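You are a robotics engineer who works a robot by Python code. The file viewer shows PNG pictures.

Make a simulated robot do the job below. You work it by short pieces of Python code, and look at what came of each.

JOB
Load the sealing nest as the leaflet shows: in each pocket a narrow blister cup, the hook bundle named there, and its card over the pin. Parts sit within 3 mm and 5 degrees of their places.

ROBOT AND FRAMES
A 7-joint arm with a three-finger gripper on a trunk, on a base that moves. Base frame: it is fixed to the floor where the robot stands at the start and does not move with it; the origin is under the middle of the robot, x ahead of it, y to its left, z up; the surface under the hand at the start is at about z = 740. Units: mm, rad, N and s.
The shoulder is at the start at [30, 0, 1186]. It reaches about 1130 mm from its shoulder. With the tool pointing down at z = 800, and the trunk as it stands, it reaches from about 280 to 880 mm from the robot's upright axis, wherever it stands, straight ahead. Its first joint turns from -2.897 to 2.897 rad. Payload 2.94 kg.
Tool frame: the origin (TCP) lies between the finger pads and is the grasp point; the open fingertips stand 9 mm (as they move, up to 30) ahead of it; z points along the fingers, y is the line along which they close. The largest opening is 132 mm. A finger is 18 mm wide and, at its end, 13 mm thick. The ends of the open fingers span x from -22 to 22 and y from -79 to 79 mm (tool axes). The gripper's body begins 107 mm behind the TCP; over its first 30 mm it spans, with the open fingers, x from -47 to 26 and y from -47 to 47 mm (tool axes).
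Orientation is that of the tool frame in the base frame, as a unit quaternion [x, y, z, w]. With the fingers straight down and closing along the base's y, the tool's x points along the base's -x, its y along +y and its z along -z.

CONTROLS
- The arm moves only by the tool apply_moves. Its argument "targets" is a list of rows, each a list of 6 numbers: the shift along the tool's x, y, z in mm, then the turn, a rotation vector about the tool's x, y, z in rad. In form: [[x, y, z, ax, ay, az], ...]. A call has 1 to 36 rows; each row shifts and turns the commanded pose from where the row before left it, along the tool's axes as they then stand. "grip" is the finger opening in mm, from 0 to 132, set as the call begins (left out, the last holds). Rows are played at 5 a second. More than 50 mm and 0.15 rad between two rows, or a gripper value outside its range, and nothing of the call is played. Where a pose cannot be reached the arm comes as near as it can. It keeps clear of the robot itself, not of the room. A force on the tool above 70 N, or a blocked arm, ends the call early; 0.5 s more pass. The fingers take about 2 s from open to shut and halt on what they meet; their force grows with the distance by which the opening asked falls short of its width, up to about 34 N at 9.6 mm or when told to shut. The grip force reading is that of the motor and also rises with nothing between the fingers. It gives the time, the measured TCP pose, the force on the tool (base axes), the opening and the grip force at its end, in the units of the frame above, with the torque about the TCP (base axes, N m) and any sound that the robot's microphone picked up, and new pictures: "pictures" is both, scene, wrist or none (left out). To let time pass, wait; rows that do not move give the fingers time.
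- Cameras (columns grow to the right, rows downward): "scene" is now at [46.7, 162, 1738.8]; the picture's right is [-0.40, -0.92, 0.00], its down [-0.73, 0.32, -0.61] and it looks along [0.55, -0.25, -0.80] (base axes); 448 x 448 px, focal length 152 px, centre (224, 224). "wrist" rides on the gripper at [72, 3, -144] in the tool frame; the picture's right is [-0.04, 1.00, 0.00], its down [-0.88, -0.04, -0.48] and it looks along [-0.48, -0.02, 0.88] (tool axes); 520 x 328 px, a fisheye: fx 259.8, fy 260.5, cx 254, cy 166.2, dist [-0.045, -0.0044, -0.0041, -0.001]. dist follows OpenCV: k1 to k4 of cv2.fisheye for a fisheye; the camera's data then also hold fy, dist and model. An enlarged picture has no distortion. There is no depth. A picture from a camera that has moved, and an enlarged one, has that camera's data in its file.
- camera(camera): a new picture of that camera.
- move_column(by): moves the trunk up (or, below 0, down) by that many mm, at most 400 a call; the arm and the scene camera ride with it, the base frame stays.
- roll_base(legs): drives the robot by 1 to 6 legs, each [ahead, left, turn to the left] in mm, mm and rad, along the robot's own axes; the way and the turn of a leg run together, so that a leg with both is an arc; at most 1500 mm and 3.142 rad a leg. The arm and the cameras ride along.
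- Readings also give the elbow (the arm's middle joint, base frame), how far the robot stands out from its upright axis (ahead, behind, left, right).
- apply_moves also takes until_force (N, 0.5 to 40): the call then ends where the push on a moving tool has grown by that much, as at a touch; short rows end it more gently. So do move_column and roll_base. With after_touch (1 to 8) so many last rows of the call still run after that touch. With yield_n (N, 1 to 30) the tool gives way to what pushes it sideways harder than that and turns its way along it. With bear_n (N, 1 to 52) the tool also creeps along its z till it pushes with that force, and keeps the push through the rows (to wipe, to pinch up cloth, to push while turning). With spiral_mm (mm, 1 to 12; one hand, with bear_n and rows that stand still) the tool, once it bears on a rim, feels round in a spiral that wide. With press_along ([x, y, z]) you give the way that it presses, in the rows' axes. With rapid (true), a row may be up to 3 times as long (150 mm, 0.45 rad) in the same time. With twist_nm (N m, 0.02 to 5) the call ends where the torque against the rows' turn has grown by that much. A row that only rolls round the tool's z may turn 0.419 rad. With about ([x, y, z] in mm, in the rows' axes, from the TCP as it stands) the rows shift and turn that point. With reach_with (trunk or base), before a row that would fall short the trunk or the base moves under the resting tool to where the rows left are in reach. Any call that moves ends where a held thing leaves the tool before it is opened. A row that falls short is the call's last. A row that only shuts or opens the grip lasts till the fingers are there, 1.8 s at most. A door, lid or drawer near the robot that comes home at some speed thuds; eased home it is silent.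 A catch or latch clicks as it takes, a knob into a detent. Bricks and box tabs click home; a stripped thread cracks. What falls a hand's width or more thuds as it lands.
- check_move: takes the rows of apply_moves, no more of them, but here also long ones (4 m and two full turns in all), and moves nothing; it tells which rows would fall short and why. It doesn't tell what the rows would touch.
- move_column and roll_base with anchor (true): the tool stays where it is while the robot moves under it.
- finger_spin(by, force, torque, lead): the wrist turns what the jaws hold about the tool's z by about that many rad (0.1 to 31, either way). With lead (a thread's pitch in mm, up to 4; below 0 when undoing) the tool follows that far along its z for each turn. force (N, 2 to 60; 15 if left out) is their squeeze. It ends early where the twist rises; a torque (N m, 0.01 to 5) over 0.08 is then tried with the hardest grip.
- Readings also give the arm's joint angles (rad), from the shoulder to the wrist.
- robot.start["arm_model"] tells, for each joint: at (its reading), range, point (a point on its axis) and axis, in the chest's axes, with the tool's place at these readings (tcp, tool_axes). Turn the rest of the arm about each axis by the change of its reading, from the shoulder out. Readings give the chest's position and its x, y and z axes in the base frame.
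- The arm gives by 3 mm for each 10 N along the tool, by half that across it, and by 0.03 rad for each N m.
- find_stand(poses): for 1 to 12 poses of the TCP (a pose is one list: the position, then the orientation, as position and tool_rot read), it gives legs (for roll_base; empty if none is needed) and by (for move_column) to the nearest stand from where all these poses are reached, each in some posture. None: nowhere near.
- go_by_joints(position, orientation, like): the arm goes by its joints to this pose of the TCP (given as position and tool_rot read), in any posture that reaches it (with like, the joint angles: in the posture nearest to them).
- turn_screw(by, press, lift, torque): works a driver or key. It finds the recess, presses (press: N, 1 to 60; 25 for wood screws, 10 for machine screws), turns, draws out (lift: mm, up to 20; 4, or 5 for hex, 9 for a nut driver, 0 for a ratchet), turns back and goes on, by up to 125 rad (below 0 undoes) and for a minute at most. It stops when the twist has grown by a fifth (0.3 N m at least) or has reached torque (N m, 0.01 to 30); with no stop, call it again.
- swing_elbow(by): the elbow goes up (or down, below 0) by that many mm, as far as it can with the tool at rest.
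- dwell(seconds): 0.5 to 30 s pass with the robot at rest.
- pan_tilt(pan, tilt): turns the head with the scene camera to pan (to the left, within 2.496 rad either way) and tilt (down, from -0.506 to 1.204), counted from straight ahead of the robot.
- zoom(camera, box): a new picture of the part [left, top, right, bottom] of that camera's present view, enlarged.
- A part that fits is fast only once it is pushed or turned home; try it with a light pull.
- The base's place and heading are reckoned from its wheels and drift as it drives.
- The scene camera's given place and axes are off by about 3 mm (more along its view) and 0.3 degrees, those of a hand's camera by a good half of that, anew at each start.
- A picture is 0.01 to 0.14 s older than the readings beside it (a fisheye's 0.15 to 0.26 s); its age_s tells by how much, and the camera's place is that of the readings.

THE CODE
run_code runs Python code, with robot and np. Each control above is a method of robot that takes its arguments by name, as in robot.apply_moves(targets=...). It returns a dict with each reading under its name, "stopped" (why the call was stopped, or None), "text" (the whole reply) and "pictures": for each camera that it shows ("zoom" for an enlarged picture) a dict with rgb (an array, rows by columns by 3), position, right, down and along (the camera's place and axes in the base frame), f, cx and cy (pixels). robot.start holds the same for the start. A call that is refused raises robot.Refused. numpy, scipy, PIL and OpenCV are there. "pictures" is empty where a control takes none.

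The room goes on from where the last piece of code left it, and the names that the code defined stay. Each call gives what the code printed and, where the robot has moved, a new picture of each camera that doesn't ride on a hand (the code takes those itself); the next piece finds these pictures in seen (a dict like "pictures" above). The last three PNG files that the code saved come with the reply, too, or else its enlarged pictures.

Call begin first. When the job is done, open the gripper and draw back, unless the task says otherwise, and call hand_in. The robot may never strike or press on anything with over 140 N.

Request:
begin()

```text
The code runs in /workdir/runs/start0.
clock: 0.0
position: [589.1, 42.3, 993.8]
tool_rot: [0.0, 1.0, 0.0, -0.002]
contact_force: [0.0, -0.3, 0.2]
moment: [-0.04, 0.01, -0.02]
width: 131.9
grip_force: 0.1
joint angles: [-0.075, 0.358, 0.307, 1.747, 0.0, 0.726, 0.075]
elbow: [278.4, 17.5, 1544.5]
trunk travel left (down, up): [-250.0, 290.0]
robot x, y, heading: [1.0, 2.5, 0.004]
stands out: [645.0, 299.0, 276.0, 270.0]
chest position: [5.5, 0.3, 1185.9]
chest axes: [[1.0, 0.0, -0.0048], [0.0, 1.0, -0.0013], [0.0048, 0.0013, 1.0]]
head pan, tilt: [-0.415, 0.915]
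at 0 s; pictures: scene
```

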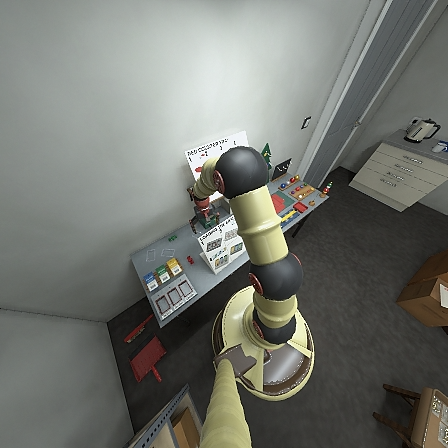

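```python
print(robot.start.keys())
print(robot.start['arm_model'])
from PIL import Image
def save(p,name):
    Image.fromarray(np.asarray(p['rgb']).astype(np.uint8)).save(name)
r=robot.zoom(camera='scene',box=[125,215,235,325]); print(r['text']); save(r['pictures']['zoom'],'a.png')
print({k:v for k,v in r['pictures']['zoom'].items() if k!='rgb'}, r['pictures']['zoom']['rgb'].shape)
r=robot.zoom(camera='scene',box=[190,210,260,280]); save(r['pictures']['zoom'],'b.png')
r=robot.camera(camera='wrist'); save(r['pictures']['wrist'],'c.png')
print({k:v for k,v in r['pictures']['wrist'].items() if k!='rgb'})
```

```text
dict_keys(['stopped', 'text', 'clock', 'position', 'tool_rot', 'contact_force', 'moment', 'width', 'grip_force', 'joint angles', 'elbow', 'trunk travel left (down, up)', 'robot x, y, heading', 'stands out', 'chest position', 'chest axes', 'head pan, tilt', 'pictures', 'arm_model'])
{'at': [-0.07505, 0.35832, 0.30648, 1.7476, -0.00017, 0.72536, 0.07505], 'range': [[-2.86234, 2.86234], [-1.46608, 2.05949], [-0.45379, 1.65806], [0.03491, 2.56563], [-2.86234, 2.86234], [-2.00713, 2.00713], [-3.00197, 3.00197]], 'point': [[25.1, -1.3, -176.8], [24.3, -1.5, 1.2], [101.5, 4.1, 211.0], [270.9, 16.7, 362.1], [389.9, 25.7, 291.9], [577.4, 40.0, 83.5], [578.0, 40.1, 13.5]], 'axis': [[0.0048, 0.0013, -1.0], [-0.0749, 0.9972, 0.0009], [-0.0749, 0.9972, 0.0009], [-0.0749, 0.9972, 0.0009], [0.6679, 0.0509, -0.7425], [-0.075, 0.9972, 0.0008], [0.0085, 0.0015, -1.0]], 'slides': [False, False, False, False, False, False, False], 'tcp': [579.7, 40.4, -184.5], 'tool_axes': [[-1.0, 0.0, -0.0085], [0.0, 1.0, 0.0015], [0.0085, 0.0015, -1.0]]}
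4.07 times; it has an f, cx and cy of its own
{'position': array([  46.7,  162. , 1738.8]), 'right': array([-0.4032, -0.9151,  0.0031]), 'down': array([-0.7284,  0.3188, -0.6065]), 'along': array([ 0.554 , -0.2468, -0.7951]), 'f': 617.2, 'cx': 403.2, 'cy': 36.7, 'age_s': 0.043} (448, 448, 3)
{'position': array([ 517.1,   45.3, 1137.7]), 'right': array([ 0.0427,  0.9991, -0.0018]), 'down': array([ 0.8796, -0.0367,  0.4743]), 'along': array([ 0.4738, -0.0219, -0.8803]), 'f': 259.8, 'cx': 254.0, 'cy': 166.2, 'fy': 260.5, 'dist': array([-0.045 , -0.0044, -0.0041, -0.001 ]), 'model': 'fisheye', 'age_s': 0.231}
at 0 s; pictures: a.png, b.png, c.png
```

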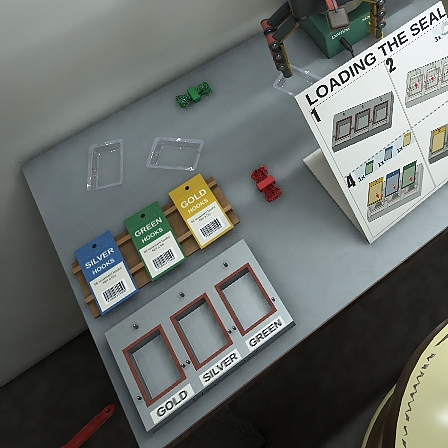

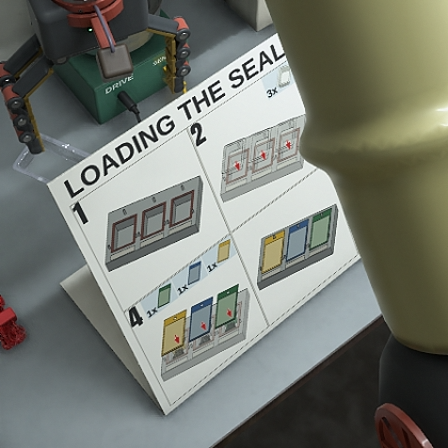

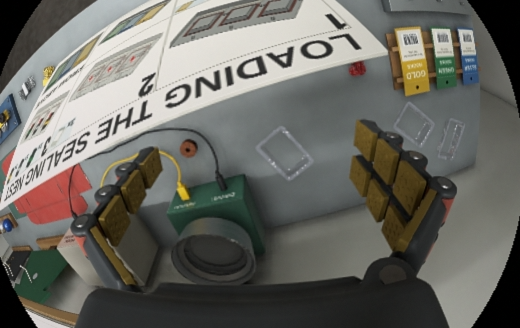

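```python
r=robot.zoom(camera='scene',box=[120,120,340,340]); save(r['pictures']['zoom'],'a.png')
r=robot.zoom(camera='wrist',box=[0,0,260,200]); save(r['pictures']['zoom'],'b.png'); print(r['text'])
r=robot.zoom(camera='wrist',box=[240,0,500,200]); save(r['pictures']['zoom'],'c.png')
print({k:v for k,v in r['pictures']['zoom'].items() if k!='rgb'}, r['pictures']['zoom']['rgb'].shape)
```

```text
0.84 times; it has an f, cx and cy of its own
{'position': array([ 517.1,   45.3, 1137.7]), 'right': array([ 0.0427,  0.9991, -0.0018]), 'down': array([ 0.8796, -0.0367,  0.4743]), 'along': array([ 0.4738, -0.0219, -0.8803]), 'f': 220.2, 'cx': 47.7, 'cy': 471.9, 'age_s': 0.231} (520, 520, 3)
at 0 s; pictures: a.png, b.png, c.png
```

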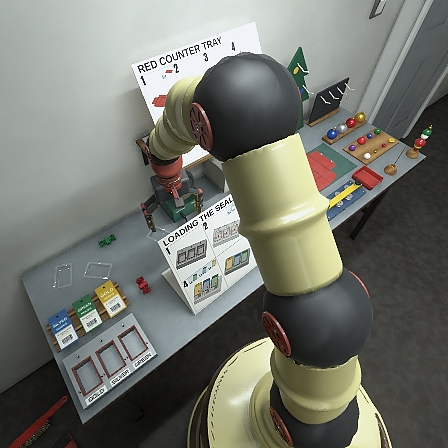

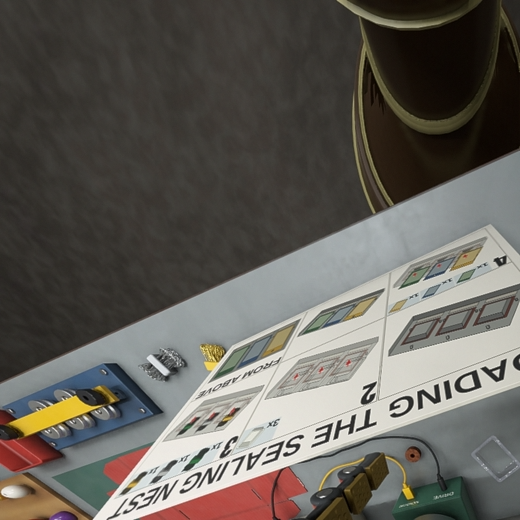

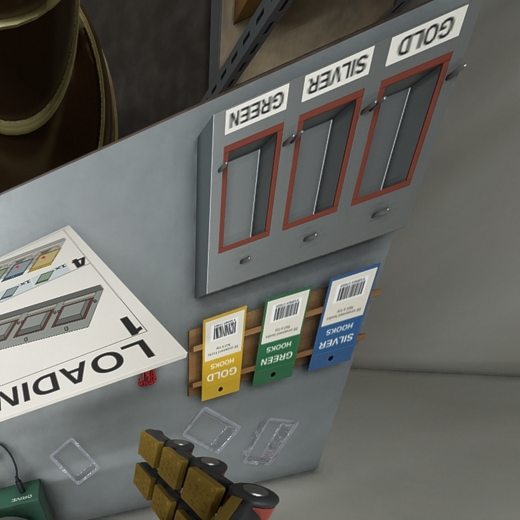

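```python
import cv2
from scipy.spatial.transform import Rotation as R
def ray(p,u,v):
    if p.get('model')=='fisheye':
        K=np.array([[p['f'],0,p['cx']],[0,p['fy'],p['cy']],[0,0,1.]])
        xy=cv2.fisheye.undistortPoints(np.array([[[u,v]]],float),K,np.array(p['dist'],float))[0,0]
        x,y=xy
    else:
        x=(u-p['cx'])/p['f']; y=(v-p['cy'])/p['f']
    d=x*np.array(p['right'])+y*np.array(p['down'])+np.array(p['along'])
    return np.array(p['position'],float),d/np.linalg.norm(d)
def onz(p,u,v,z=740):
    o,d=ray(p,u,v); return o+d*(z-o[2])/d[2]
def proj(p,X):
    X=np.atleast_2d(np.array(X,float))-p['position']
    c=np.stack([X@p['right'],X@p['down'],X@p['along']],1)
    if p.get('model')=='fisheye':
        r=np.hypot(c[:,0],c[:,1]); th=np.arctan2(r,c[:,2]); k=p['dist']
        td=th*(1+k[0]*th**2+k[1]*th**4+k[2]*th**6+k[3]*th**8)
        s=td/np.maximum(r,1e-9)
        return np.stack([p['f']*c[:,0]*s+p['cx'],p['fy']*c[:,1]*s+p['cy']],1)
    return np.stack([p['f']*c[:,0]/c[:,2]+p['cx'],p['f']*c[:,1]/c[:,2]+p['cy']],1)
def tri(obs):
    A=np.zeros((3,3));b=np.zeros(3)
    for p,u,v in obs:
        o,d=ray(p,u,v); M=np.eye(3)-np.outer(d,d); A+=M; b+=M@o
    X=np.linalg.solve(A,b)
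    res=[np.linalg.norm(np.cross(X-ray(p,u,v)[0],ray(p,u,v)[1])) for p,u,v in obs]
    return X,np.round(res,2)
def ortho(p,x0,x1,y0,y1,z,s=2.0):
    # top view: image up = +x, image right = -y ; s px per mm
    xs=x1-(np.arange(int((x1-x0)*s))+.5)/s; ys=y1-(np.arange(int((y1-y0)*s))+.5)/s
    XX,YY=np.meshgrid(xs,ys,indexing='ij')
    P=np.stack([XX.ravel(),YY.ravel(),np.full(XX.size,z)],1)
    uv=proj(p,P).reshape(XX.shape+(2,)).astype(np.float32)
    return cv2.remap(np.asarray(p['rgb']).astype(np.uint8),uv[...,0],uv[...,1],cv2.INTER_CUBIC)
np.set_printoptions(precision=2,suppress=True)
s=robot.zoom(camera='scene',box=[125,215,235,325])['pictures']['zoom']
for n,(u,v) in dict(green=(194,96),red=(266,183),cupA=(105,165),cupB=(175,154),cupC=(297,82),silvercard=(105,272),greencard=(156,243),goldcard=(203,213),p1=(156,366),p2=(202,332),p3=(246,300),tblFL=(20,165),tblNL=(140,447),leafFL=(369,243),leafBL=(302,160)).items():
    print(n,onz(s,u,v))
w=robot.camera(camera='wrist')['pictures']['wrist']
for n,(u,v) in dict(silver=(28,84),gold=(48,75),cupC=(284,153),cupB=(414,124),cupA=(451,138),red=(357,68)).items():
    print(n,onz(w,u,v))
print(tri([(s,274,97),(w,388,52)]))
```

```text
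green [772.26 271.89 740.  ]
red [547.37 196.22 740.  ]
cupA [693.38 445.18 740.  ]
cupB [665.41 328.7  740.  ]
cupC [724.24  83.61 740.  ]
silvercard [504.51 469.92 740.  ]
greencard [518.6  388.21 740.  ]
goldcard [537.91 307.38 740.  ]
p1 [338.21 420.46 740.  ]
p2 [356.5  349.61 740.  ]
p3 [374.34 277.8  740.  ]
tblFL [753.16 581.41 740.  ]
tblNL [247.96 457.88 740.  ]
leafFL [379.84  72.39 740.  ]
leafBL [563.76 125.97 740.  ]
silver [ 507.11 -449.62  740.  ]
gold [ 506.98 -368.38  740.  ]
cupC [707.85  87.52 740.  ]
cupB [654.03 339.31 740.  ]
cupA [680.78 456.67 740.  ]
red [560.09 207.78 740.  ]
(array([527.9 , 133.28, 997.94]), array([11.72, 11.72]))
at 0 s; pictures: 008_zoom.png
```

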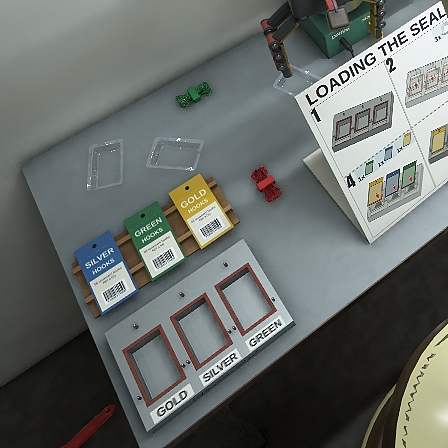

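```python
state={'r':robot.start}
def upd(r):
    if 'position' in r: state['r']=r
    return r
def pose():
    r=state['r']; return np.array(r['position'],float),R.from_quat(r['tool_rot'])
def Rdown(yaw=0,pitch=0,roll=0):
    # yaw about base z (deg); pitch>0 : fingers tip forward (+x at yaw 0)
    return R.from_euler('z',yaw,degrees=True)*R.from_euler('y',-pitch,degrees=True)*R.from_euler('x',roll,degrees=True)*R.from_quat([0,1,0,0])
def rows_to(p0,R0,p1,R1,step=40,astep=0.12,nmin=1):
    p1=np.array(p1,float); rv=(R0.inv()*R1).as_rotvec()
    n=int(max(nmin,np.ceil(np.linalg.norm(p1-p0)/step),np.ceil(np.linalg.norm(rv)/astep)))
    rows=[];Rc=R0
    for i in range(n):
        rows.append(list(map(float,Rc.inv().apply((p1-p0)/n)))+list(map(float,rv/n))); Rc=Rc*R.from_rotvec(rv/n)
    return rows
def brief(r):
    Rr=R.from_quat(r['tool_rot']); 
    print('pos',r['position'],'ypr',np.round((Rr*R.from_quat([0,1,0,0]).inv()).as_euler('ZYX',degrees=True)*[1,-1,1],2),'F',r['contact_force'],'w',r['width'],'gf',r['grip_force'],'stop',r['stopped'],'t',r['clock'])
    for l in r['text'].split('\n'):
        if l.split(':')[0] not in ('clock','position','tool_rot','contact_force','moment','width','grip_force','joint angles','elbow','trunk travel left (down, up)','robot x, y, heading','stands out','chest position','chest axes','head pan, tilt'): print('   >',l)
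def go(p1,R1=None,step=40,astep=0.12,hold=0,quiet=False,**kw):
    p0,R0=pose()
    if R1 is None: R1=R0
    rows=rows_to(p0,R0,p1,R1,step,astep)+[[0]*6]*hold
    while rows:
        r=upd(robot.apply_moves(targets=rows[:36],**kw)); rows=rows[36:]
        if r['stopped']: break
    if not quiet: brief(r)
    return r
def check(p1,R1):
    p0,R0=pose(); r=robot.check_move(targets=rows_to(p0,R0,p1,R1)); print(r['text']); return r
r=go([589,42,1130],Rdown(0))
check([560,380,1100],Rdown(0))
r=go([560,380,1100],Rdown(0)); print(r['text'])
r=robot.zoom(camera='scene',box=[190,200,280,290]); save(r['pictures']['zoom'],'a.png')
w=robot.camera(camera='wrist')['pictures']['wrist']; save(w,'c.png')
```

```text
pos [586.7, 41.6, 1131.3] ypr [ 0.    0.23 -0.11] F [-0.7, -0.3, -0.3] w 131.9 gf 0.0 stop None t 2.1
   > joints allow a turn about the tool's z of: [2.793, -2.967]
every row is in reach
pos [559.9, 381.6, 1100.7] ypr [-0.12 -0.23 -0.34] F [0.2, -0.4, -0.6] w 131.9 gf 0.0 stop None t 4.3
   > joints allow a turn about the tool's z of: [2.269, -3.491]
clock: 4.3
position: [559.9, 381.6, 1100.7]
tool_rot: [0.001, 1.0, -0.003, -0.002]
contact_force: [0.2, -0.4, -0.6]
moment: [0.04, -0.02, -0.01]
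width: 131.9
grip_force: 0.0
joint angles: [-0.621, 0.454, 0.188, 1.445, -0.002, 1.054, 0.625]
elbow: [245.8, 153.9, 1539.6]
joints allow a turn about the tool's z of: [2.269, -3.491]
trunk travel left (down, up): [-250.0, 290.0]
robot x, y, heading: [1.0, 2.5, 0.004]
stands out: [624.0, 299.0, 469.0, 270.0]
chest position: [5.4, 5.8, 1185.0]
chest axes: [[1.0, -0.0002, -0.0048], [0.0001, 1.0, -0.0049], [0.0048, 0.0049, 1.0]]
head pan, tilt: [-0.415, 0.915]
at 4 s; pictures: scene, a.png, c.png
```

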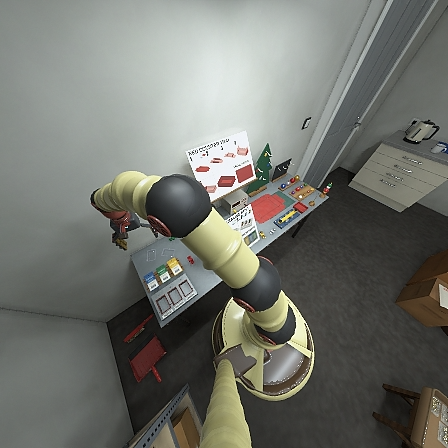

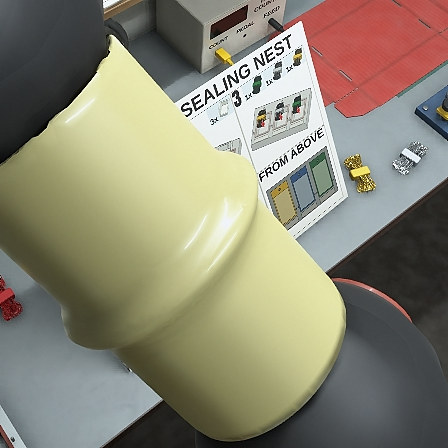

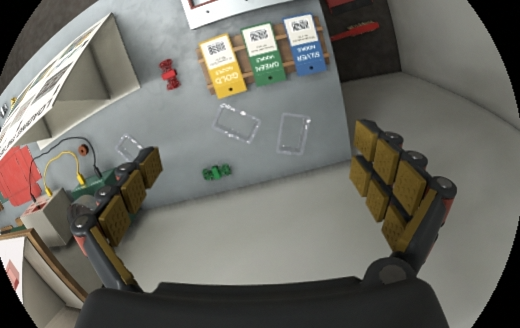

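```python
r=robot.zoom(camera='scene',box=[222,200,268,246]); save(r['pictures']['zoom'],'a.png')
W1=robot.zoom(camera='wrist',box=[200,80,320,190])['pictures']['zoom']; save(W1,'b.png')
W2=robot.zoom(camera='wrist',box=[185,0,345,110])['pictures']['zoom']; save(W2,'c.png')
W0=w
```

```text
at 4 s; pictures: a.png, b.png, c.png
```

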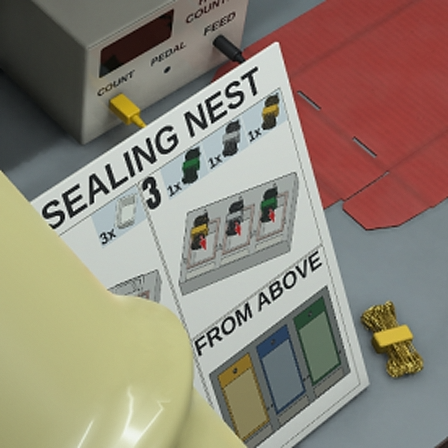

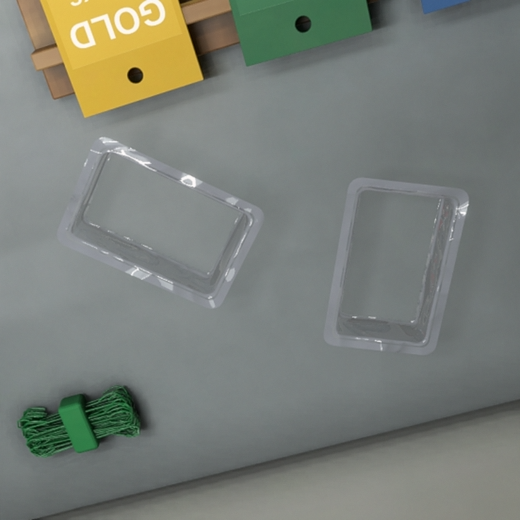

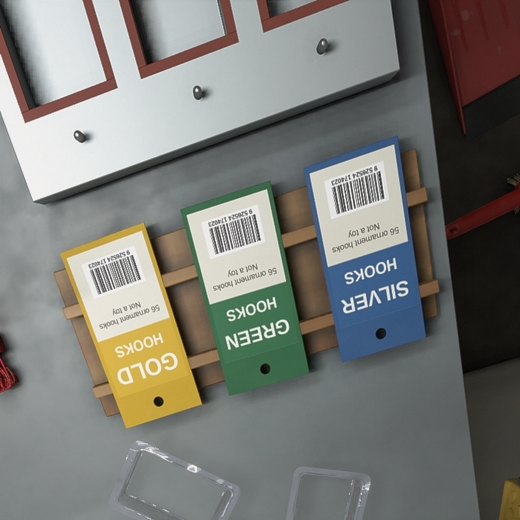

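```python
check([380,360,980],Rdown(14))
r=go([380,360,980],Rdown(14)); print(r['text'])
w=robot.camera(camera='wrist')['pictures']['wrist']; save(w,'a.png')
N1=robot.zoom(camera='wrist',box=[160,0,350,150])['pictures']['zoom']; save(N1,'b.png')
C1=robot.zoom(camera='wrist',box=[170,115,340,240])['pictures']['zoom']; save(C1,'c.png')
```

```text
every row is in reach
pos [380.2, 358.8, 978.9] ypr [14.02  0.14  0.21] F [-0.1, 0.0, -0.2] w 131.9 gf 0.1 stop None t 6.7
   > joints allow a turn about the tool's z of: [2.443, -3.491]
clock: 6.7
position: [380.2, 358.8, 978.9]
tool_rot: [-0.122, 0.992, 0.002, 0.001]
contact_force: [-0.1, 0.0, -0.2]
moment: [0.03, 0.02, 0.0]
width: 131.9
grip_force: 0.1
joint angles: [-0.796, 0.225, 0.41, 1.871, 0.003, 0.625, 0.548]
elbow: [181.9, 154.3, 1557.6]
joints allow a turn about the tool's z of: [2.443, -3.491]
trunk travel left (down, up): [-250.0, 290.0]
robot x, y, heading: [1.0, 2.5, 0.004]
stands out: [446.0, 299.0, 448.0, 270.0]
chest position: [4.1, 3.8, 1186.4]
chest axes: [[1.0, 0.0, -0.0032], [0.0, 1.0, -0.0036], [0.0032, 0.0036, 1.0]]
head pan, tilt: [-0.415, 0.915]
at 7 s; pictures: scene, a.png, b.png, c.png
```

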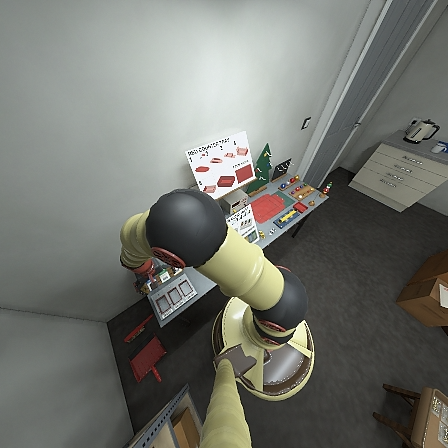

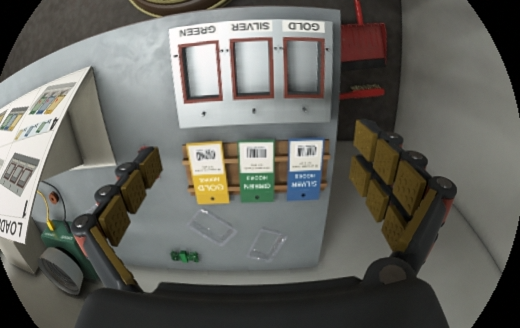

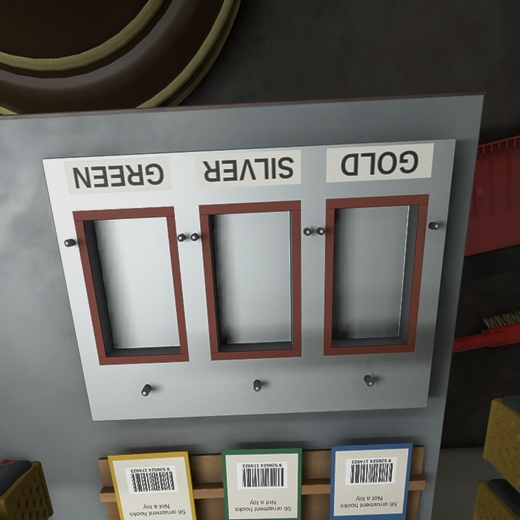

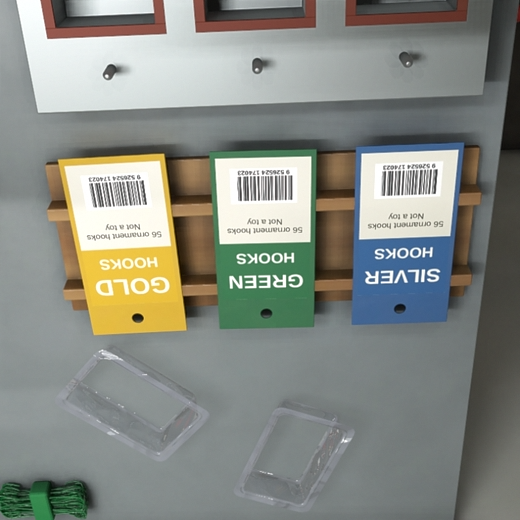

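```python
F={'goldhole':[(W2,158.5,401.5),(C1,137.5,318)],'greenhole':[(W2,265,368.5),(C1,266,313.5)],'silverhole':[(W2,381,334),(C1,400,309)],
'gold_far1':[(W2,126,428),(C1,93,334)],'gold_far2':[(W2,202,404),(C1,186.5,330.5)],'gold_near1':[(W2,60,252.5),(C1,58,159)],'gold_near2':[(W2,144,223),(C1,164.5,153.5)],
'nestFR':[(W2,33,201),(C1,38,113)],'nestFL':[(W2,399,70),(C1,484,94)],
'rim3FR':[(W2,24,122),(C1,47,38)],'rim3FL':[(W2,117,88),(C1,167,33)],
'pin3':[(W2,77,134),(C1,108,75)],'pin2':[(W2,197,90),(C1,257,69)],'pin1':[(W2,323,44),(C1,408,63)],
'green':[(W1,78,422),(C1,41,499)],
'cupA1':[(W1,325,343),(C1,235,496)],'cupA2':[(W1,432,353),(C1,307,511)],'cupA3':[(W1,468,192),(C1,354,431)],'cupA4':[(W1,350,179),(C1,275,409)],
'cupB1':[(W1,58,238),(C1,61,403)],'cupB2':[(W1,216,308),(C1,160,460)],'cupB3':[(W1,264,210),(C1,209,413)],'cupB4':[(W1,100,137),(C1,103,349)],
}
for k,o in F.items(): print(k,*tri(o))
im=ortho(N1,260,480,210,490,768,3); Image.fromarray(im).save('a.png')
```

```text
goldhole [581.97 328.81 753.31] [3.6 3.6]
greenhole [563.1  405.16 753.3 ] [3.55 3.55]
silverhole [544.58 484.84 751.87] [3.39 3.39]
gold_far1 [599.67 303.37 753.05] [3.67 3.67]
gold_far2 [585.12 359.72 753.62] [3.67 3.67]
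gold_near1 [484.99 273.58 754.54] [3.58 3.58]
gold_near2 [471.16 329.42 752.43] [3.52 3.52]
nestFR [456.43 263.74 765.03] [3.55 3.55]
nestFL [402.7  484.75 759.  ] [2.71 2.71]
rim3FR [416.9  265.69 765.51] [3.49 3.49]
rim3FL [403.45 321.86 762.89] [3.3 3.3]
pin3 [425.64 297.88 776.15] [3.35 3.35]
pin2 [408.72 367.91 774.32] [3.58 3.58]
pin1 [391.69 438.76 772.21] [3.26 3.26]
green [768.86 279.02 739.67] [3.92 3.92]
cupA1 [718.16 414.8  757.23] [2.93 2.93]
cupA2 [728.65 470.09 752.31] [3.2 3.2]
cupA3 [642.36 481.99 756.89] [3.75 3.75]
cupA4 [633.37 426.09 757.41] [3.72 3.72]
cupB1 [655.91 286.94 757.63] [1.67 1.67]
cupB2 [698.47 359.2  752.72] [3.85 3.85]
cupB3 [647.5  384.93 754.94] [3.95 3.95]
cupB4 [608.84 310.4  754.65] [3.28 3.28]
at 7 s; pictures: a.png
```

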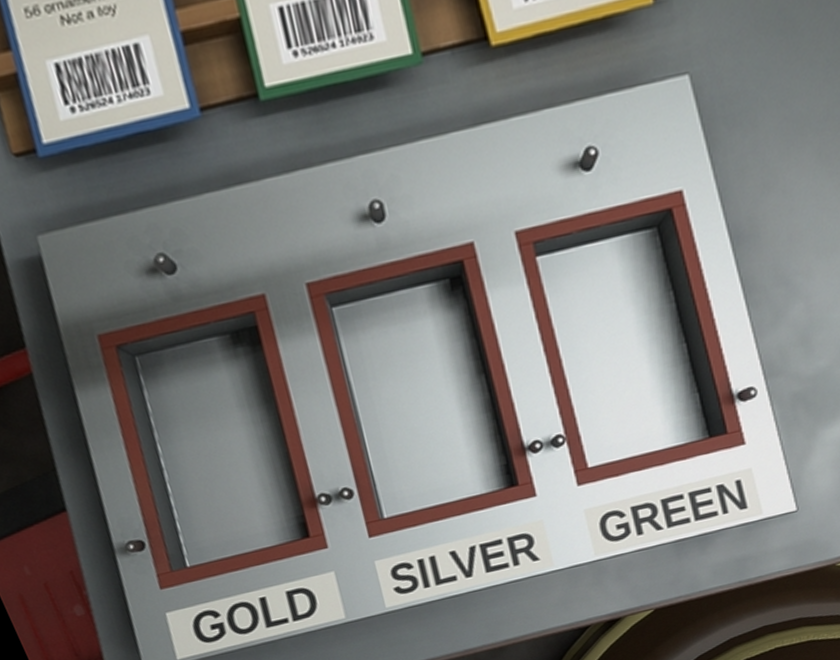

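```python
r=upd(robot.dwell(seconds=1)); brief(r)
N1b=robot.zoom(camera='wrist',box=[160,0,350,150])['pictures']['zoom']
for k in ['position','right','down','along','f','cx','cy','age_s']: print(k,N1[k],N1b[k])
a=cv2.cvtColor(np.asarray(N1['rgb']).astype(np.uint8),cv2.COLOR_RGB2GRAY).astype(np.float32);b=cv2.cvtColor(np.asarray(N1b['rgb']).astype(np.uint8),cv2.COLOR_RGB2GRAY).astype(np.float32)
print(cv2.phaseCorrelate(a,b))
save(N1b,'b.png')
print(r.keys())
```

```text
pos [380.2, 358.7, 978.9] ypr [14.02  0.14  0.21] F [-0.2, 0.1, -0.4] w 131.9 gf 0.0 stop None t 7.7
   > mean force: [-0.12, -0.05, 0.19]
position [ 307.7  342.6 1123. ] [ 307.6  342.6 1123. ]
right [-0.2   0.98  0.  ] [-0.2   0.98  0.  ]
down [0.86 0.17 0.48] [0.86 0.17 0.48]
along [ 0.47  0.1  -0.88] [ 0.47  0.1  -0.88]
f 553.9 553.9
cx 256.7 256.7
cy 504.2 504.2
age_s 0.237 0.239
((0.4580570658189913, -1.4477325652118225), 0.9471191642771696)
dict_keys(['stopped', 'text', 'clock', 'position', 'tool_rot', 'contact_force', 'mean force', 'moment', 'width', 'grip_force', 'joint angles', 'elbow', 'trunk travel left (down, up)', 'robot x, y, heading', 'stands out', 'chest position', 'chest axes', 'head pan, tilt', 'pictures'])
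at 8 s; pictures: scene, b.png
```

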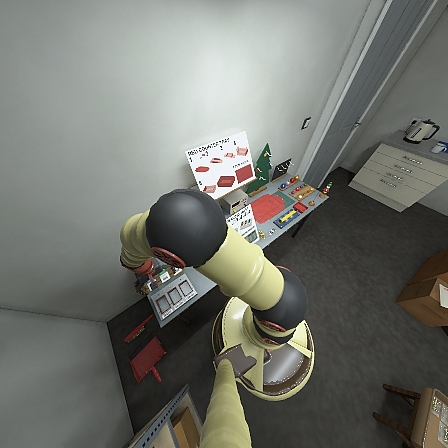

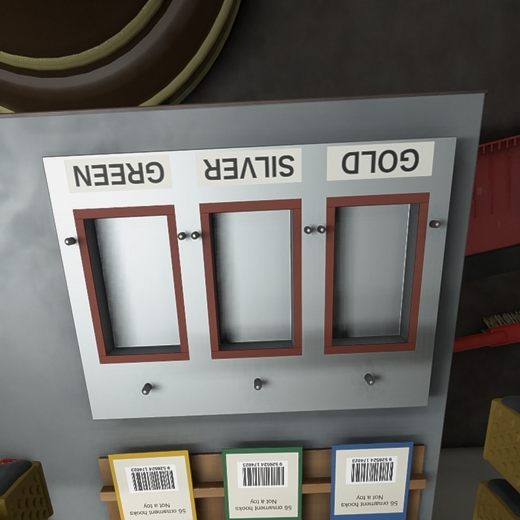

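```python
def wcam():
    return robot.camera(camera='wrist')['pictures']['wrist']
def tag(p):
    p=dict(p); p['tcp'],p['Rt']=pose(); return p
def zoomat(w,X,half=60,cam='wrist'):
    X=np.array(X,float)
    pts=np.array([X+[a*half,b*half,0] for a in(-1,1) for b in(-1,1)])
    uv=proj(w,pts); H,Wd=w['rgb'].shape[:2]
    box=[max(0,uv[:,0].min()),max(0,uv[:,1].min()),min(Wd,uv[:,0].max()),min(H,uv[:,1].max())]
    return tag(robot.zoom(camera=cam,box=[int(round(b)) for b in box])['pictures']['zoom'])
def settle(t=0.7):
    return upd(robot.dwell(seconds=t))
NEST=np.array([365,355,765.]); CARDS=np.array([525,393,755.])
views=[]
def grab():
    settle(); w=tag(wcam())
    v={'w':w}
    for n,X,h in (('nest',NEST,105),('cards',CARDS,110)):
        uv=proj(w,X)[0]
        if 0<uv[0]<520 and 0<uv[1]<328: v[n]=zoomat(w,X,h)
    views.append(v); return v
grab()
for P,Rq in [([400,440,940],Rdown(14)),([400,290,940],Rdown(14)),([450,360,930],Rdown(14,-20)),([410,400,930],Rdown(55)),([430,320,940],Rdown(-25,-10)),([520,390,920],Rdown(14,-20))]:
    go(P,Rq); grab()
def sheet(ims,name,cols=3):
    ims=[np.asarray(i['rgb'] if isinstance(i,dict) else i).astype(np.uint8) for i in ims]
    h=max(i.shape[0] for i in ims); w=max(i.shape[1] for i in ims); rows=(len(ims)+cols-1)//cols
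    S=np.zeros((rows*h,cols*w,3),np.uint8)
    for k,i in enumerate(ims): S[k//cols*h:k//cols*h+i.shape[0],k%cols*w:k%cols*w+i.shape[1]]=i
    Image.fromarray(S).save(name)
sheet([v['nest'] for v in views if 'nest' in v],'a.png',4); sheet([v['cards'] for v in views if 'cards' in v],'b.png',4)
```

```text
pos [400.0, 441.2, 940.0] ypr [14.02  0.13  0.1 ] F [-0.1, -0.4, -0.1] w 131.9 gf 0.2 stop None t 9.8
   > joints allow a turn about the tool's z of: [2.269, -3.491]
pos [400.7, 290.5, 940.3] ypr [14.02  0.27  0.31] F [-0.4, 0.2, -0.7] w 131.9 gf 0.1 stop None t 11.9
   > joints allow a turn about the tool's z of: [2.443, -3.316]
pos [452.3, 359.5, 930.5] ypr [ 14.13 -20.08   0.05] F [-0.2, -0.8, 0.5] w 131.9 gf 0.0 stop None t 14.2
   > joints allow a turn about the tool's z of: [2.618, -3.316]
pos [410.1, 401.7, 929.5] ypr [54.92 -0.52 -0.25] F [-0.3, -0.1, -0.4] w 131.9 gf 0.1 stop None t 16.9
   > joints allow a turn about the tool's z of: [3.142, -2.793]
pos [428.1, 319.8, 938.2] ypr [-25.17 -10.     0.  ] F [-0.4, 0.0, -0.6] w 131.9 gf 0.1 stop None t 20.5
   > joints allow a turn about the tool's z of: [2.094, -3.84]
pos [520.3, 389.1, 921.4] ypr [ 13.92 -19.92   0.23] F [-0.1, -0.2, -0.2] w 131.9 gf 0.0 stop None t 22.9
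   > joints allow a turn about the tool's z of: [2.618, -3.316]
at 24 s; pictures: scene
```

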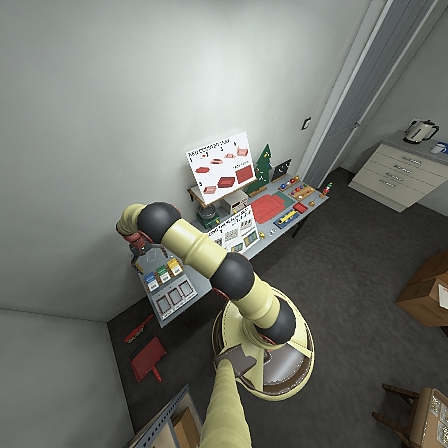

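View /workdir/runs/start0/a.png

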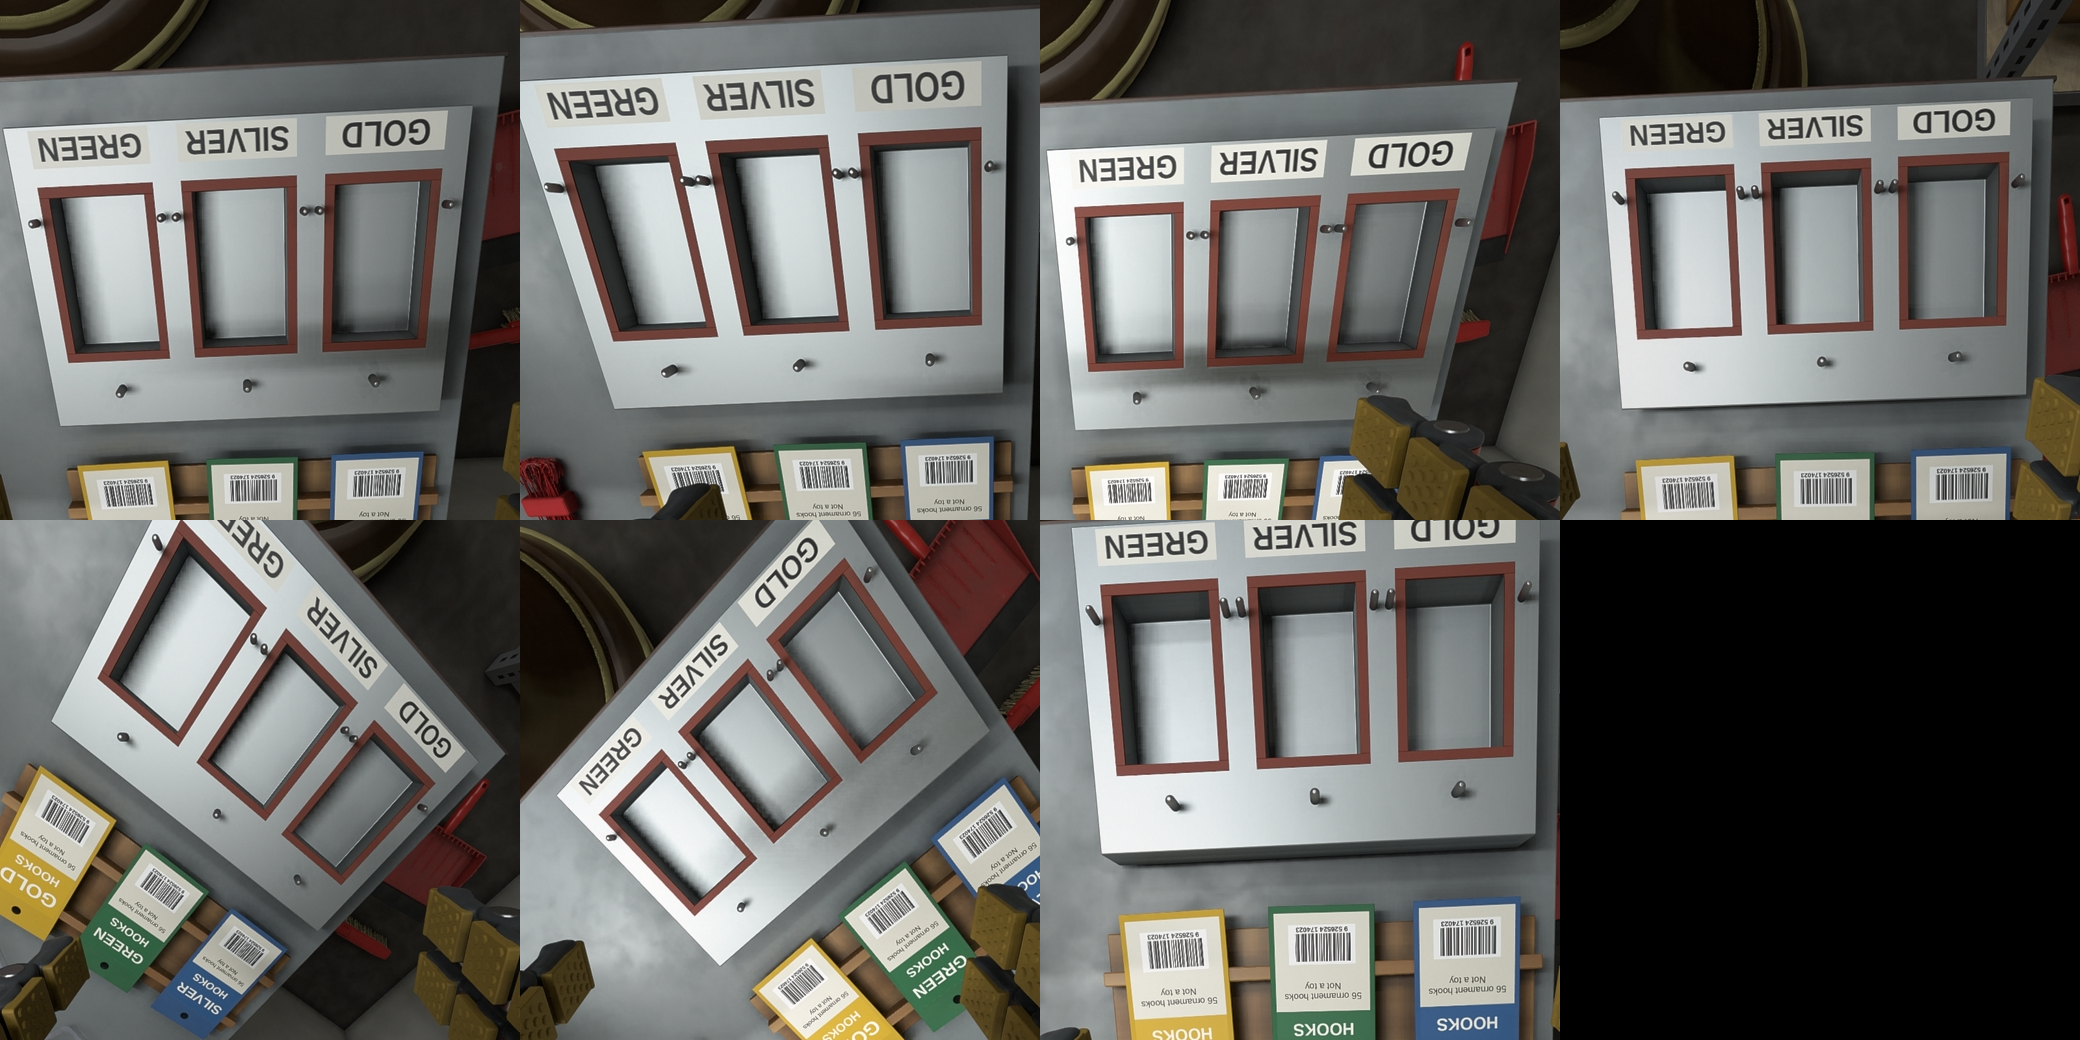

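View /workdir/runs/start0/b.png

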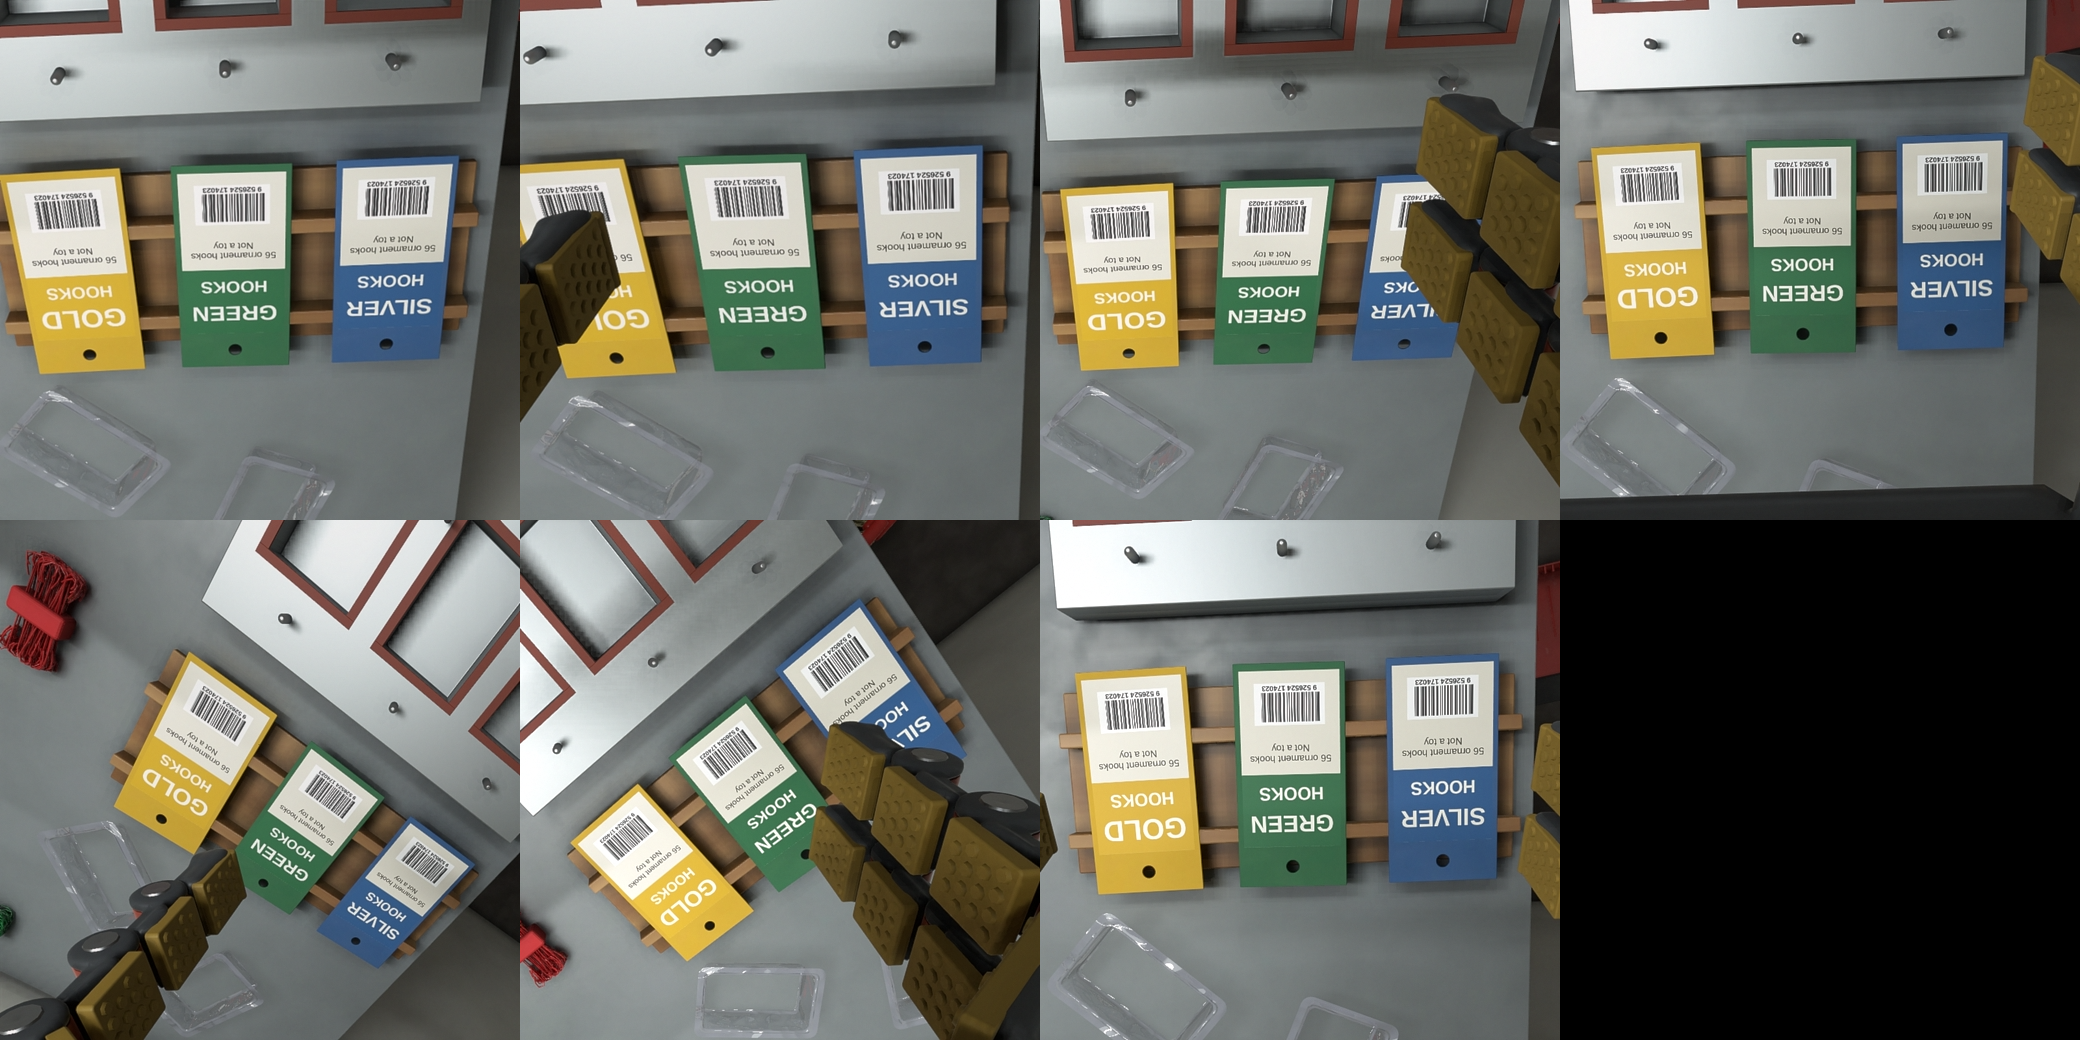

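```python
from scipy.optimize import least_squares
from scipy.ndimage import map_coordinates
def u8(p): return np.asarray(p['rgb']).astype(np.uint8)
def refine_quad(chan,q,rng=4,n=30,lo=.12,hi=.88):
    # chan high inside
    q=np.array(q,float); c=q.mean(0); L=[]
    for i in range(4):
        a,b=q[i],q[(i+1)%4]; t=(b-a)/np.linalg.norm(b-a); nn=np.array([t[1],-t[0]])
        if nn@((a+b)/2-c)<0: nn=-nn
        pts=[]
        for s in np.linspace(lo,hi,n):
            m=a+(b-a)*s; ds=np.arange(-rng,rng+.01,.25)
            P=m+ds[:,None]*nn
            if P.min()<1 or P[:,0].max()>chan.shape[1]-2 or P[:,1].max()>chan.shape[0]-2: continue
            v=map_coordinates(chan,[P[:,1],P[:,0]],order=3,prefilter=False); g=-np.gradient(v); k=np.argmax(g)
            ww=np.clip(g-0.5*g[k],0,None); ww[np.abs(ds-ds[k])>2]=0
            if ww.sum()<=0: continue
            pts.append(m+nn*(ww@ds)/ww.sum())
        if len(pts)<5: return None
        vx,vy,x0,y0=cv2.fitLine(np.array(pts,np.float32),cv2.DIST_HUBER,0.3,.01,.01).ravel()
        L.append(np.cross([x0,y0,1],[x0+vx,y0+vy,1]))
    out=[]
    for i in range(4):
        x=np.cross(L[i-1],L[i]); out.append(x[:2]/x[2])
    return np.array(out)
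def rot2(deg): a=np.radians(deg); return np.array([[np.cos(a),-np.sin(a),0],[np.sin(a),np.cos(a),0],[0,0,1]])
def rect(c,yaw,l,w): return np.array(c,float)+np.array([[l/2,w/2,0],[l/2,-w/2,0],[-l/2,-w/2,0],[-l/2,w/2,0]])@rot2(yaw).T
pk0=[np.array([335.5,420,765]),np.array([352.5,350,765]),np.array([369.5,280,765])]
def rimcorners(p):
    im=u8(p).astype(np.float32); ch=(im[...,0]-(im[...,1]+im[...,2])/2)
    m=(ch/(im.sum(2)/3+10)>0.3).astype(np.uint8)
    cs,_=cv2.findContours(m,cv2.RETR_EXTERNAL,cv2.CHAIN_APPROX_NONE); res={}
    for i,c0 in enumerate(pk0):
        g=proj(p,rect(c0,14,87,57)); 
        for c in cs:
            if cv2.contourArea(c)<3000 or cv2.pointPolygonTest(c,tuple(map(float,g.mean(0))),False)<0: continue
            ap=cv2.approxPolyDP(cv2.convexHull(c),6,True)[:,0]
            if len(ap)!=4: continue
            q=np.array([ap[np.argmin(np.linalg.norm(ap-gg,axis=1))] for gg in g],float)
            q=refine_quad(ch,q,3)
            if q is not None:
                for j in range(4): res[('rim',i,j)]=q[j]
    return res
def holec(p,X,rad=12):
    g=proj(p,X)[0]; im=u8(p).astype(np.float32)
    x0,y0=int(g[0])-rad-8,int(g[1])-rad-8
    if x0<0 or y0<0 or x0+2*rad+17>im.shape[1] or y0+2*rad+17>im.shape[0]: return None
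    sub=im[y0:y0+2*rad+17,x0:x0+2*rad+17]; sat=sub.max(2)-sub.min(2)
    m=(sat<0.5*np.median(sat)).astype(np.uint8)
    n,lab,st,ce=cv2.connectedComponentsWithStats(m)
    ok=[k for k in range(1,n) if 40<st[k,4]<400 and st[k,0]>0 and st[k,1]>0 and st[k,0]+st[k,2]<m.shape[1] and st[k,1]+st[k,3]<m.shape[0]]
    if not ok: return None
    k=min(ok,key=lambda k:np.linalg.norm(ce[k]+[x0,y0]-g)); return ce[k]+[x0,y0]
obs=[]
H0={'gold':[582,329,753],'green':[563,405,753],'silver':[544.6,485,753]}
for vi,v in enumerate(views):
    if 'nest' in v:
        for k,uv in rimcorners(v['nest']).items(): obs.append((vi,v['nest'],k,uv))
    for k,X in H0.items():
        uv=holec(v['cards'],X)
        if uv is not None: obs.append((vi,v['cards'],k,uv))
keys=sorted(set(o[2] for o in obs),key=str)
for k in keys:
    o=[(p,*uv) for _,p,kk,uv in obs if kk==k]
    print(k,len(o),*tri(o))
```

```text
('rim', 0, 0) 7 [368.19 458.22 766.11] [0.56 0.1  0.05 0.94 0.25 0.87 0.91]
('rim', 0, 1) 7 [382.09 402.2  765.97] [0.47 0.07 0.2  0.91 0.26 0.89 0.95]
('rim', 0, 2) 7 [297.01 381.12 766.19] [0.66 0.13 0.37 0.95 0.32 0.8  1.  ]
('rim', 0, 3) 7 [283.11 437.04 766.27] [0.68 0.16 0.33 1.   0.26 0.76 0.92]
('rim', 1, 0) 7 [385.52 388.39 766.14] [0.54 0.09 0.35 0.89 0.22 0.87 0.94]
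('rim', 1, 1) 7 [399.36 332.46 766.04] [0.46 0.16 0.48 0.87 0.16 0.93 0.94]
('rim', 1, 2) 7 [314.39 311.43 766.2 ] [0.65 0.17 0.61 0.89 0.26 0.89 1.05]
('rim', 1, 3) 7 [300.49 367.25 766.3 ] [0.68 0.11 0.47 0.93 0.26 0.85 0.96]
('rim', 2, 0) 7 [402.8  318.6  766.16] [0.53 0.18 0.7  0.84 0.17 0.89 0.93]
('rim', 2, 1) 7 [416.73 262.66 765.92] [0.53 0.26 0.86 0.81 0.02 1.   0.96]
('rim', 2, 2) 7 [331.73 241.66 766.17] [0.7  0.27 0.91 0.8  0.08 0.92 0.96]
('rim', 2, 3) 7 [317.89 297.47 766.3 ] [0.69 0.2  0.72 0.85 0.22 0.91 0.95]
gold 7 [579.99 325.62 755.95] [0.4  0.37 0.79 0.77 0.54 1.01 0.71]
green 7 [561.11 401.34 755.85] [0.41 0.12 0.67 0.85 0.55 0.8  0.7 ]
silver 6 [541.7  479.71 755.45] [0.29 0.26 0.46 0.76 0.68 0.74]
at 24 s; pictures: none, as the robot has not moved
```

```python
def corr(p,h=None):
    h=HE if h is None else h
    q=dict(p); M=np.stack([p['right'],p['down'],p['along']],1).astype(float)
    U,_,Vt=np.linalg.svd(M); M=U@Vt
    q['position']=np.array(p['position'])+M@h[:3]
    M=M@R.from_rotvec(h[3:6]*1e-3).as_matrix()
    q['right'],q['down'],q['along']=M.T; return q
X0=np.array([tri([(p,*uv) for _,p,kk,uv in obs if kk==k])[0] for k in keys])
def fres(x,pr=True):
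    h=x[:6]; X=x[6:].reshape(-1,3); r=[]; cache={}
    for _,p,k,uv in obs:
        if id(p) not in cache: cache[id(p)]=corr(p,h)
        r+=list(proj(cache[id(p)],X[keys.index(k)])[0]-uv)
    return np.r_[np.array(r)/0.5,h[:3]/2.0,h[3:]/4.0]
sol=least_squares(fres,np.r_[np.zeros(6),X0.ravel()])
HE=sol.x[:6]; cov=np.linalg.inv(sol.jac.T@sol.jac)
print('HE',HE,'sd',np.sqrt(np.diag(cov))[:6],'rms px',np.sqrt(np.mean(sol.fun[:-6]**2))*.5)
PT={k:sol.x[6:].reshape(-1,3)[i] for i,k in enumerate(keys)}
for k in keys: print(k,PT[k],tri([(corr(p),*uv) for _,p,kk,uv in obs if kk==k])[1])
PK=[np.mean([PT[('rim',i,j)] for j in range(4)],0) for i in range(3)]
d=PK[0]-PK[2]; NY=np.degrees(np.arctan2(d[1],d[0]))-90; print(PK,NY,np.linalg.norm(d)/2)
print(np.linalg.norm(PT[('rim',1,0)]-PT[('rim',1,1)]),np.linalg.norm(PT[('rim',1,2)]-PT[('rim',1,1)]))
```

```text
HE [-1.97 -1.6  -1.32 -6.14  2.55  4.81] sd [0.32 0.42 0.28 1.21 0.83 0.61] rms px 0.8384500681920389
('rim', 0, 0) [368.71 457.88 766.48] [0.46 0.48 0.3  0.74 0.47 0.47 0.94]
('rim', 0, 1) [382.43 401.67 766.28] [0.33 0.51 0.37 0.73 0.44 0.5  0.9 ]
('rim', 0, 2) [297.07 380.88 765.71] [0.52 0.38 0.49 0.84 0.45 0.49 0.91]
('rim', 0, 3) [283.29 437.03 765.83] [0.56 0.33 0.43 0.86 0.43 0.52 0.91]
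('rim', 1, 0) [385.82 387.82 766.4 ] [0.38 0.53 0.46 0.71 0.43 0.49 0.88]
('rim', 1, 1) [399.48 331.76 766.22] [0.29 0.57 0.51 0.72 0.31 0.55 0.82]
('rim', 1, 2) [314.27 310.99 765.65] [0.49 0.46 0.63 0.81 0.42 0.49 0.89]
('rim', 1, 3) [300.51 366.97 765.79] [0.53 0.4  0.56 0.82 0.41 0.52 0.87]
('rim', 2, 0) [402.87 317.87 766.29] [0.36 0.59 0.68 0.7  0.41 0.52 0.8 ]
('rim', 2, 1) [416.59 261.84 765.95] [0.36 0.61 0.76 0.69 0.29 0.66 0.78]
('rim', 2, 2) [331.41 241.09 765.54] [0.54 0.53 0.83 0.77 0.39 0.47 0.75]
('rim', 2, 3) [317.72 297.   765.71] [0.52 0.49 0.72 0.78 0.42 0.51 0.79]
gold [580.16 324.35 757.18] [0.13 0.78 0.55 0.43 0.22 1.03 0.63]
green [561.55 400.19 757.39] [0.16 0.5  0.49 0.48 0.31 0.65 0.68]
silver [542.5  478.7  757.25] [0.17 0.36 0.34 0.43 0.48 0.78]
[array([332.88, 419.37, 766.07]), array([350.02, 349.39, 766.01]), array([367.15, 279.45, 765.87])] 13.763265726111896 72.02617672762763
57.70079146512837 87.7090886564964
at 24 s; pictures: none, as the robot has not moved
```

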